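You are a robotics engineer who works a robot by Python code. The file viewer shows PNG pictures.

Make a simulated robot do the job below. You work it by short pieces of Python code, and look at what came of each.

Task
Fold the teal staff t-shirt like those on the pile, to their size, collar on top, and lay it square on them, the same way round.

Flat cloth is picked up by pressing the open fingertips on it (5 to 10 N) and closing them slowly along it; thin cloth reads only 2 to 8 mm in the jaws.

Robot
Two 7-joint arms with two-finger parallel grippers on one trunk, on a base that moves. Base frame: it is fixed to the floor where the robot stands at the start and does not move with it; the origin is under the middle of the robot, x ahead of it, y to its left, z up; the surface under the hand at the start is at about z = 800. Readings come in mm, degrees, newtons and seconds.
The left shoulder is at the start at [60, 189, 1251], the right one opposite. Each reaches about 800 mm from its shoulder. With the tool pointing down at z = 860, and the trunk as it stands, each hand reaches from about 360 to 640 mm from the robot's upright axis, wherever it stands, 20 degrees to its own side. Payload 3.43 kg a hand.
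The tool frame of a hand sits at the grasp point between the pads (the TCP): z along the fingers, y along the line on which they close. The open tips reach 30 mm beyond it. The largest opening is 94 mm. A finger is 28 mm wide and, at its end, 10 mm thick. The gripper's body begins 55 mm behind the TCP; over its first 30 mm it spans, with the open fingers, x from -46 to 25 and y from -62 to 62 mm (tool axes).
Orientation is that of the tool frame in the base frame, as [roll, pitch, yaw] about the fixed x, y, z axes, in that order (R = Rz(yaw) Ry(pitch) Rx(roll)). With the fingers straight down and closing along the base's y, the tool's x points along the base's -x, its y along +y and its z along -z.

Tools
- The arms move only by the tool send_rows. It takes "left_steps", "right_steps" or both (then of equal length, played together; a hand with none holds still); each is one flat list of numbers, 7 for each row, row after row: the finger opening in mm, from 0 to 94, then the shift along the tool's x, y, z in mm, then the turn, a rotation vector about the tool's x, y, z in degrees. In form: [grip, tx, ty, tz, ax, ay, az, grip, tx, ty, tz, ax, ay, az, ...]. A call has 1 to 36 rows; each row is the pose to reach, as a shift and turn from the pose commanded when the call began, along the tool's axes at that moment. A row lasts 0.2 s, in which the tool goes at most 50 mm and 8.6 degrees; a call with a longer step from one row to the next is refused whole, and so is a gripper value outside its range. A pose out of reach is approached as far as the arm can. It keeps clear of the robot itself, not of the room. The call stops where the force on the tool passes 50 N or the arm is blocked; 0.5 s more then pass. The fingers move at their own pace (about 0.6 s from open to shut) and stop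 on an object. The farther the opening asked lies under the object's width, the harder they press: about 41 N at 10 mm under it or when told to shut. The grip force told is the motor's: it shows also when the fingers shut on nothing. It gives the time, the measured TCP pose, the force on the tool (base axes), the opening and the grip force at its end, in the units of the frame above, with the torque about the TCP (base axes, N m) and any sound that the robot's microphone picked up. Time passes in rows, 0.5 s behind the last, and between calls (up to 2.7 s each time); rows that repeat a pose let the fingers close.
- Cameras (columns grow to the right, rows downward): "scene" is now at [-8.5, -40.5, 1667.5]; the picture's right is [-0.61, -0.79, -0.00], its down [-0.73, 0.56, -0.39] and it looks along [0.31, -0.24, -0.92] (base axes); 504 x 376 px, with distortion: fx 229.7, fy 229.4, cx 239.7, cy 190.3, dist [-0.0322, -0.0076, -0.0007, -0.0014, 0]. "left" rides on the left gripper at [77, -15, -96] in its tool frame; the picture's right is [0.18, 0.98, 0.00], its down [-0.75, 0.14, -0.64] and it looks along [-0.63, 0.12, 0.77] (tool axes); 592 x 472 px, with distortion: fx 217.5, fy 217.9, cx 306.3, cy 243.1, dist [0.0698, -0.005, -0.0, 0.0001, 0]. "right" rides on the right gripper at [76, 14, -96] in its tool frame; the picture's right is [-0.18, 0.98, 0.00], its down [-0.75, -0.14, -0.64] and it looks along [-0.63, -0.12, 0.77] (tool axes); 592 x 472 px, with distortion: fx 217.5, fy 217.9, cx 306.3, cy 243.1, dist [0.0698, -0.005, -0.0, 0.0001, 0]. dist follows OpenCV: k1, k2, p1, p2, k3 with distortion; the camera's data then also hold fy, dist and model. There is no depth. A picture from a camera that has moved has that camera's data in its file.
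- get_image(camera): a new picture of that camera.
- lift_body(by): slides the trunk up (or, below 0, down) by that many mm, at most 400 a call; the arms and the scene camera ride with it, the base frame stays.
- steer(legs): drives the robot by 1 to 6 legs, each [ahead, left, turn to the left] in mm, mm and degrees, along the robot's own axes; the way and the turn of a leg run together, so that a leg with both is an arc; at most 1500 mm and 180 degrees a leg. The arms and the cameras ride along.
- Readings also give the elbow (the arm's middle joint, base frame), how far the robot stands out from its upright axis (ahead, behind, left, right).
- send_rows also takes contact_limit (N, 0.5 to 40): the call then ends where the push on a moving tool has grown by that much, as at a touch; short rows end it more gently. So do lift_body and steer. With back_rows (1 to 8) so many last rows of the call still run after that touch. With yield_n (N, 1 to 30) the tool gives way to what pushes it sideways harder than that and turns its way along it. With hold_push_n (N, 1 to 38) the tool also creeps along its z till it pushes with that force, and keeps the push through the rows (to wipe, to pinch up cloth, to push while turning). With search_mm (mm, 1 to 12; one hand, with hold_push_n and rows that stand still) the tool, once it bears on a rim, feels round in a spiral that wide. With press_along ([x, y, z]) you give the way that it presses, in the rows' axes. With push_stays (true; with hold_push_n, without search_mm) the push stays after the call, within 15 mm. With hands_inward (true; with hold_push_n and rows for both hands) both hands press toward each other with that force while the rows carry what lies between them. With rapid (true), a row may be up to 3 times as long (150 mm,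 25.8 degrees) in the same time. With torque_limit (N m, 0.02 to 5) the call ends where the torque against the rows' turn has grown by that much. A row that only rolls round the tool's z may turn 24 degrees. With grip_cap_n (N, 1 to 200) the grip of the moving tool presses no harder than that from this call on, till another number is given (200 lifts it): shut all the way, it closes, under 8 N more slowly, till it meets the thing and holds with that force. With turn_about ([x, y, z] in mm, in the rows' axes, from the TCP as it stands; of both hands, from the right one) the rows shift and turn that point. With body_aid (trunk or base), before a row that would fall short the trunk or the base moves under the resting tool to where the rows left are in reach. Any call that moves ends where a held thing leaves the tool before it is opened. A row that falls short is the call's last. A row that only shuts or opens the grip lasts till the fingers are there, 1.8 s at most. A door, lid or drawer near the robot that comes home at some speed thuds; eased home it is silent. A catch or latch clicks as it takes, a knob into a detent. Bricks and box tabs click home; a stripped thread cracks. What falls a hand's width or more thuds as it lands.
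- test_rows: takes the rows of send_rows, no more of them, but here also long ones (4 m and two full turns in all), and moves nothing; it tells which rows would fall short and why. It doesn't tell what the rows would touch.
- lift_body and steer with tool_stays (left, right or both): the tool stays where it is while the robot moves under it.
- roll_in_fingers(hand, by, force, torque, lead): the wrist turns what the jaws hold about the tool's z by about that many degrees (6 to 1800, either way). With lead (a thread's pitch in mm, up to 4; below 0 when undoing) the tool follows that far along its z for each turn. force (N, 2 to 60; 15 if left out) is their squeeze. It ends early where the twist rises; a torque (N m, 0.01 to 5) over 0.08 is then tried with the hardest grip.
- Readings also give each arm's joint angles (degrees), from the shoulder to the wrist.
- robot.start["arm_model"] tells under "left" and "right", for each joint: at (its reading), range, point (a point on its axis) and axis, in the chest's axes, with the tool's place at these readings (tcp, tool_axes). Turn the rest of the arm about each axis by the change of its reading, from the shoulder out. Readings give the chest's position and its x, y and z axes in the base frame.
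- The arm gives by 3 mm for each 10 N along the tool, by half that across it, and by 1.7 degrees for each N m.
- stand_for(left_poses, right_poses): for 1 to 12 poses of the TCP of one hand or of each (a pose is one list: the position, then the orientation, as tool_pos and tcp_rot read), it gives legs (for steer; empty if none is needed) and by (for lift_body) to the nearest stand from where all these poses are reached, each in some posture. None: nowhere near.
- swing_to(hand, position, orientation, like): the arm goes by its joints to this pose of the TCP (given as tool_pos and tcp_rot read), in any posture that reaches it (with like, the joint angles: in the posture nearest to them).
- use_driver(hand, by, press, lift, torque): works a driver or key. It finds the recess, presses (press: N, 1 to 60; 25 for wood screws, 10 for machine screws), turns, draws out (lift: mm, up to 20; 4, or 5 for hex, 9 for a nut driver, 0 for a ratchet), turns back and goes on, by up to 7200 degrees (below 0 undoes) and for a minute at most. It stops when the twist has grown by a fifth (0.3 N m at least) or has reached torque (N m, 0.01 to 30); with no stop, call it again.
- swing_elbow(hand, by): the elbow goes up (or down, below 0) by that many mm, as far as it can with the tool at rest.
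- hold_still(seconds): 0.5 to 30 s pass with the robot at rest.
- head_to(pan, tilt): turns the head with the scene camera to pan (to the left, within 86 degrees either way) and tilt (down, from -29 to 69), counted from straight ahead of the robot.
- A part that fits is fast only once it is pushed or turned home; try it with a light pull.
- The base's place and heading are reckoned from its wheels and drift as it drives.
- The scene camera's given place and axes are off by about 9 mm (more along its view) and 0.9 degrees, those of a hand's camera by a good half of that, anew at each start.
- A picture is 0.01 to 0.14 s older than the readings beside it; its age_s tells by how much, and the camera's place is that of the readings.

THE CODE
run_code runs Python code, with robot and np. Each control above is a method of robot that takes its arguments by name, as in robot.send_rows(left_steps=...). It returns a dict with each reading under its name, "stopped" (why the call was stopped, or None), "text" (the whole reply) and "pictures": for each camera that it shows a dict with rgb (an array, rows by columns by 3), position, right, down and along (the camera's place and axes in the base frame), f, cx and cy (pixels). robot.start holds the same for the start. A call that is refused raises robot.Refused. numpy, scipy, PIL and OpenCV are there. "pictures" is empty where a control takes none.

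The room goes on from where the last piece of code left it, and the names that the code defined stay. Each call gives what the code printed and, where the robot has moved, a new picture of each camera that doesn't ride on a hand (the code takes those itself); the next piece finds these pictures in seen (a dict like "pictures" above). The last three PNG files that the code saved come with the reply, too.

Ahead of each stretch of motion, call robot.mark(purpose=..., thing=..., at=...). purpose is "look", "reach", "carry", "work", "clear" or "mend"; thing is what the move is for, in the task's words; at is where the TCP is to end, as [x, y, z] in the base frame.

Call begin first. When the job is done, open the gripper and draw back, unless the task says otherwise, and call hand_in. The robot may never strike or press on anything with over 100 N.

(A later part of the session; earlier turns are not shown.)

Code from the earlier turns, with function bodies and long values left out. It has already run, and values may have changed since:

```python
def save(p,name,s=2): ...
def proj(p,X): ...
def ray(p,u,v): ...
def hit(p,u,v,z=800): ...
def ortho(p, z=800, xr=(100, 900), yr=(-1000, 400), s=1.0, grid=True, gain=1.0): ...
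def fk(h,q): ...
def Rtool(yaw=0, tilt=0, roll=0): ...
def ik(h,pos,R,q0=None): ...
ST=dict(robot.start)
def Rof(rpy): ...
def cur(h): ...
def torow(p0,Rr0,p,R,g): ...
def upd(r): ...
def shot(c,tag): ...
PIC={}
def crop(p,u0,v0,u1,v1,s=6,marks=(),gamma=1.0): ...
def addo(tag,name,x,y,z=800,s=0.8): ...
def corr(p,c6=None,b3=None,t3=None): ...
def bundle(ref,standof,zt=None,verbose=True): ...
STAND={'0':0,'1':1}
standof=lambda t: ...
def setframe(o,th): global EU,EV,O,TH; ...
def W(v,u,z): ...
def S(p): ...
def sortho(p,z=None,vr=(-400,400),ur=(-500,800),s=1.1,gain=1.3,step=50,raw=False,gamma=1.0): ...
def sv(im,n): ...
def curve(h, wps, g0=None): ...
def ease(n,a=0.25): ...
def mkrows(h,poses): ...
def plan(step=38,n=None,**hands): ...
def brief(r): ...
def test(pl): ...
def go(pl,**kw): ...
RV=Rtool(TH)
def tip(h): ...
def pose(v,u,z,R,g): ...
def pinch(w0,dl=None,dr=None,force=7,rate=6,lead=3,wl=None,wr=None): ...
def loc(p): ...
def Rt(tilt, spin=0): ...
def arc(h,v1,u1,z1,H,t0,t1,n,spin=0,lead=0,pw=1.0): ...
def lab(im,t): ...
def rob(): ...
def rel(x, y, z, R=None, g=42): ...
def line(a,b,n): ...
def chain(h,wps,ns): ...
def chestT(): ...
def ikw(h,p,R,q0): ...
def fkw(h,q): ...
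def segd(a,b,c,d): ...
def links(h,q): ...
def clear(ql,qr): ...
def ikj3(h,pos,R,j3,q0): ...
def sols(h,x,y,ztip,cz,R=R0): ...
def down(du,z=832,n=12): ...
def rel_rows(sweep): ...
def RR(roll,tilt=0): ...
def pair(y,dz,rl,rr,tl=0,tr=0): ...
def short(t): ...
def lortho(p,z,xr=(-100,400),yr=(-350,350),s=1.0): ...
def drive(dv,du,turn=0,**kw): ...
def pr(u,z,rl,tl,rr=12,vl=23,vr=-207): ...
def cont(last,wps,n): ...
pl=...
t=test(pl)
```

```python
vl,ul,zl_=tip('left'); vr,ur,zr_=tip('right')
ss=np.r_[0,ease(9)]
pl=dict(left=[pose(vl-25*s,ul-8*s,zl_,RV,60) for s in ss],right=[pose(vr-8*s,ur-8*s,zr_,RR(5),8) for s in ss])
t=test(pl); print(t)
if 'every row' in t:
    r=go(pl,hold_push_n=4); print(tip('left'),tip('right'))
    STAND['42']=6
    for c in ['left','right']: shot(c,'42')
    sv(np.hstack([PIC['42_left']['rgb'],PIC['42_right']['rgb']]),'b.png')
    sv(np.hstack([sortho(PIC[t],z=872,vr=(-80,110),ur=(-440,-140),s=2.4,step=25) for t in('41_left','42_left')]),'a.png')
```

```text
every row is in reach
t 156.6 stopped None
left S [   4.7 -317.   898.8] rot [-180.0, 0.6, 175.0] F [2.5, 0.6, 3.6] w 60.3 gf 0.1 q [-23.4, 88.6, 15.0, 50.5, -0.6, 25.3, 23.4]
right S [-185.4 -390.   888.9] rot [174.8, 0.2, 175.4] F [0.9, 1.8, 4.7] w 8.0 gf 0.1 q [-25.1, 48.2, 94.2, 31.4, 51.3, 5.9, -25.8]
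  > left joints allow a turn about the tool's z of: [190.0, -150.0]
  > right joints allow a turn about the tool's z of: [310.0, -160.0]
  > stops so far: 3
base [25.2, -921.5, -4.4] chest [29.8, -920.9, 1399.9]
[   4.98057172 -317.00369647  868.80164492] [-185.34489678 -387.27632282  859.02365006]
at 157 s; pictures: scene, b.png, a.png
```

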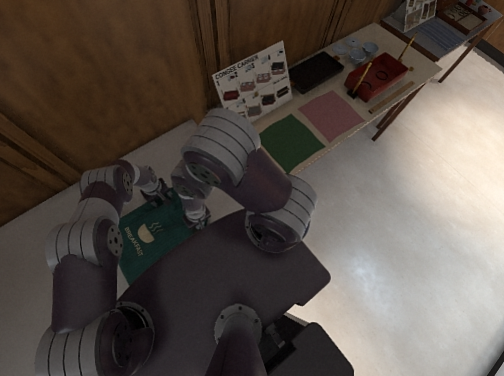

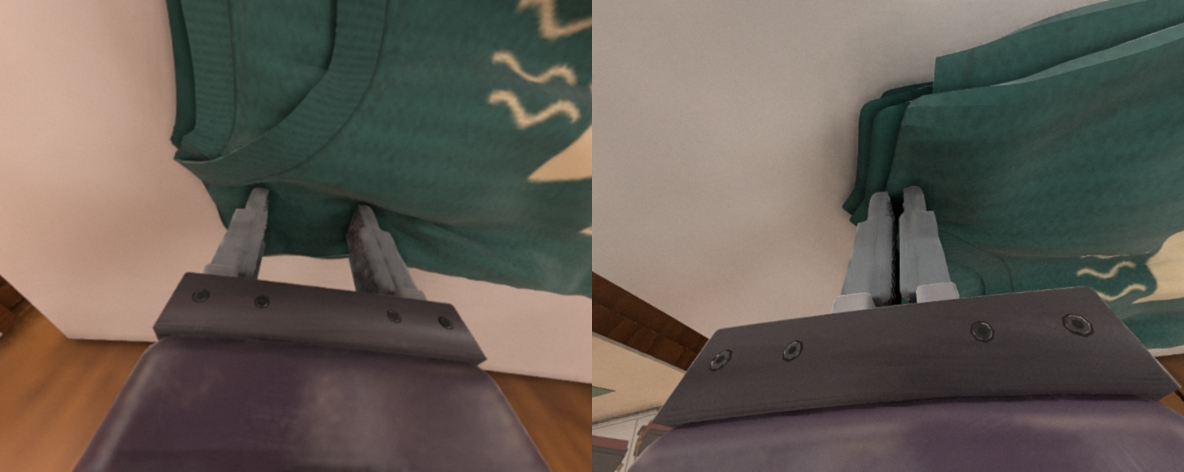

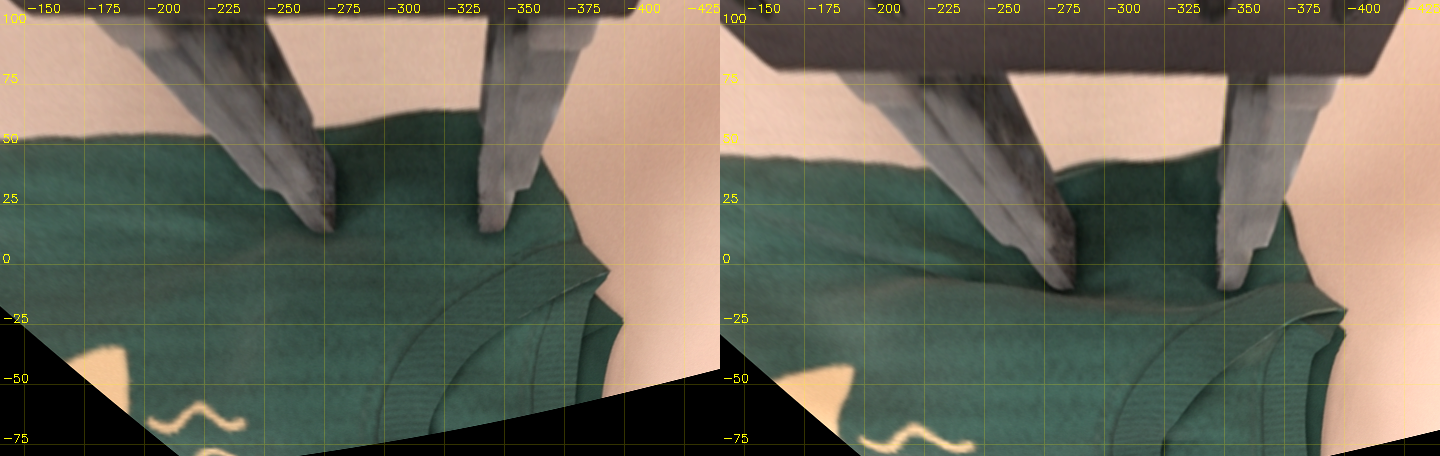

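```python
vl,ul,zl_=tip('left'); vr,ur,zr_=tip('right')
pl=plan(step=28,left=[pose(vl,ul,zl_+45,RV,60),pose(vl-10,ul+40,1000,RV,76),pose(-70,-130,1110,RV,94)],
        right=[pose(vr,ur,zr_+45,RR(5),8),pose(vr-6,ur,1000,RR(5),40),pose(-205,-370,1110,RR(4),94)])
t=test(pl); print(len(pl['left']),t)
if 'every row' in t:
    robot.mark(purpose='clear',thing='teal staff t-shirt',at=pl['left'][-1][0].tolist())
    r=go(pl); print(tip('left'),tip('right'))
    STAND['43']=6
    for c in ['scene','left','right']: shot(c,'43')
    sv(np.hstack([PIC['43_left']['rgb'],PIC['43_right']['rgb']]),'b.png')
    sv(np.hstack([sortho(PIC['43_'+c],z=865,vr=(-300,130),ur=(-480,0),s=1.55,gain=g) for c,g in(('left',1.4),('right',1.4))]),'a.png')
    sv(sortho(PIC['43_scene'],z=865,vr=(-300,130),ur=(-480,0),s=1.55,gain=2.2),'c.png')
```

```text
15 every row is in reach
t 160.2 stopped None
left S [ -69.5 -128.3 1137.7] rot [-179.5, -0.6, 175.4] F [-0.3, -0.4, -0.2] w 91.7 gf 0.1 q [1.6, 27.2, 34.6, 99.6, 1.4, 19.0, -3.1]
right S [-207.2 -371.3 1138.4] rot [176.1, 0.1, 174.8] F [-0.2, -0.1, -0.2] w 94.0 gf 0.1 q [-32.1, 11.5, 48.0, 115.6, 50.2, 4.2, -17.2]
  > left joints allow a turn about the tool's z of: [170.0, -170.0]
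  > right joints allow a turn about the tool's z of: [300.0, -190.0]
  > stops so far: 3
base [25.2, -921.5, -4.4] chest [29.0, -920.6, 1403.3]
[ -69.82815662 -128.55964122 1107.70278716] [-207.09405821 -369.29008714 1108.46951722]
at 160 s; pictures: scene, b.png, a.png, c.png
```

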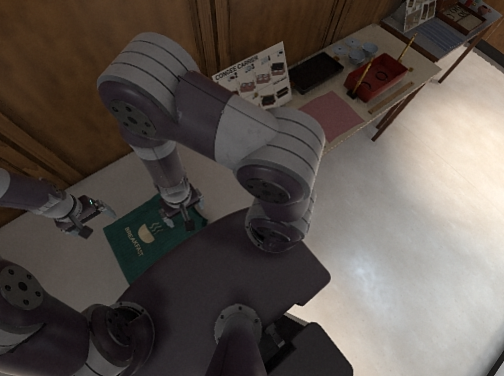

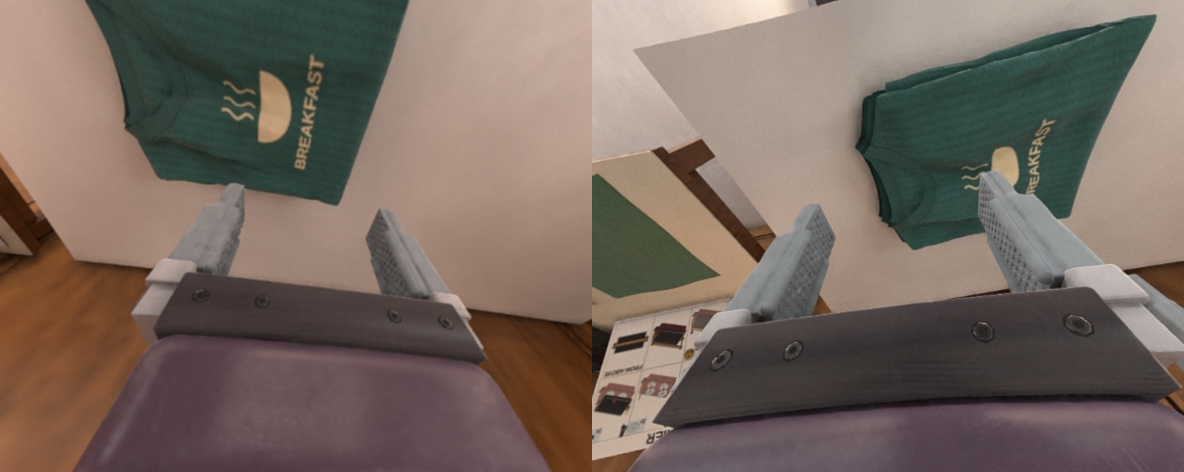

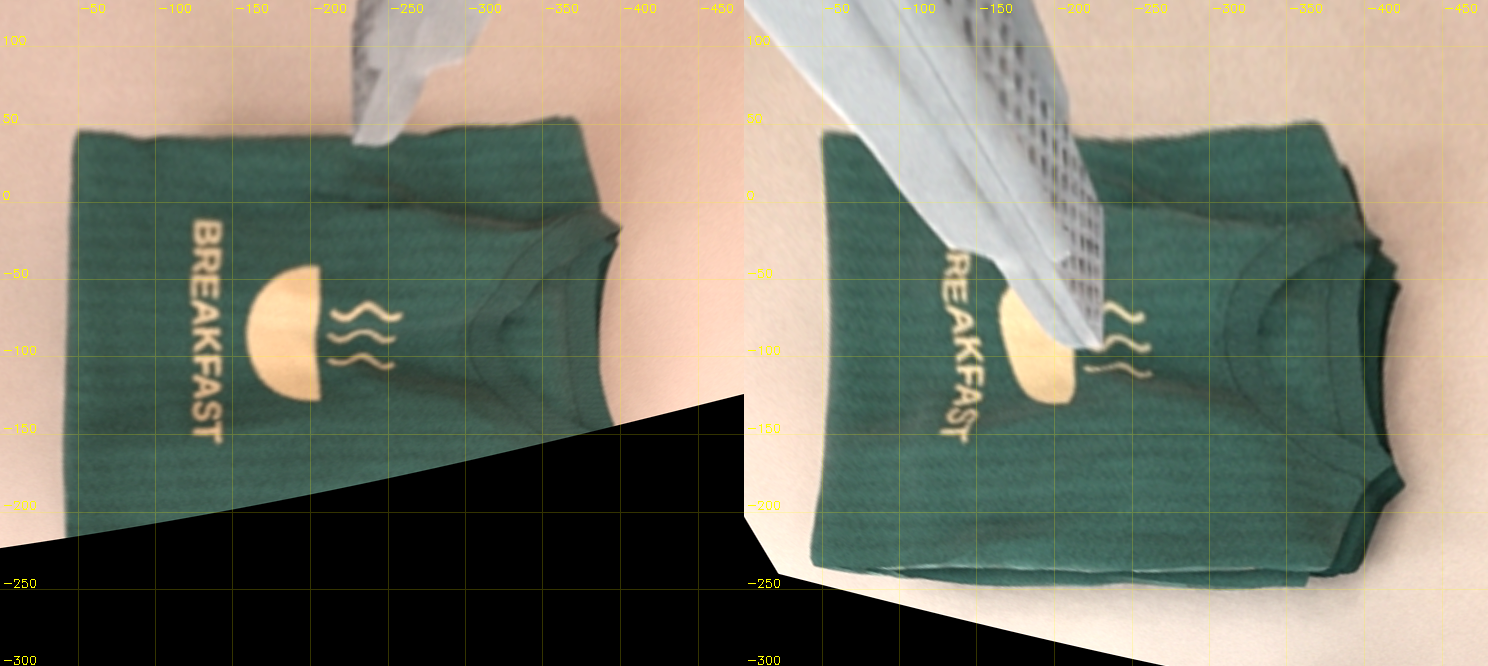

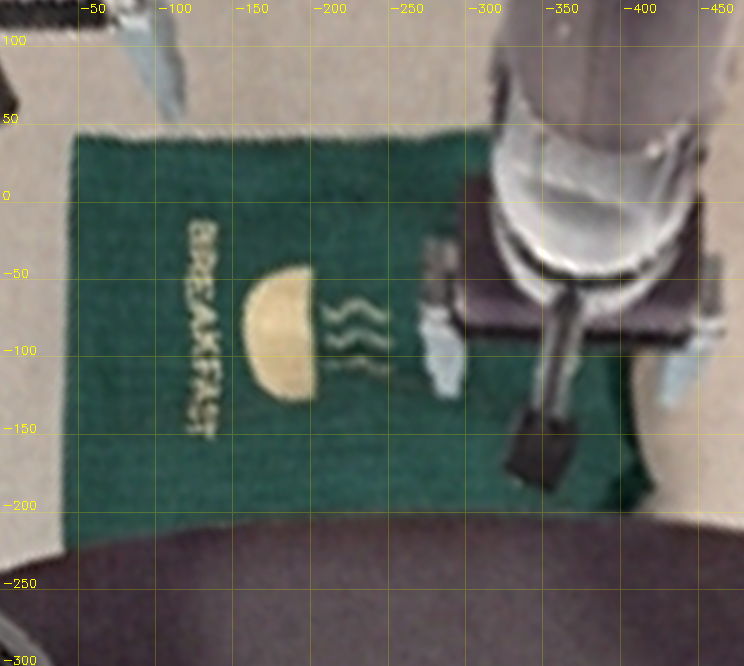

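Request:
hand_in()

```text
Handed in.
```

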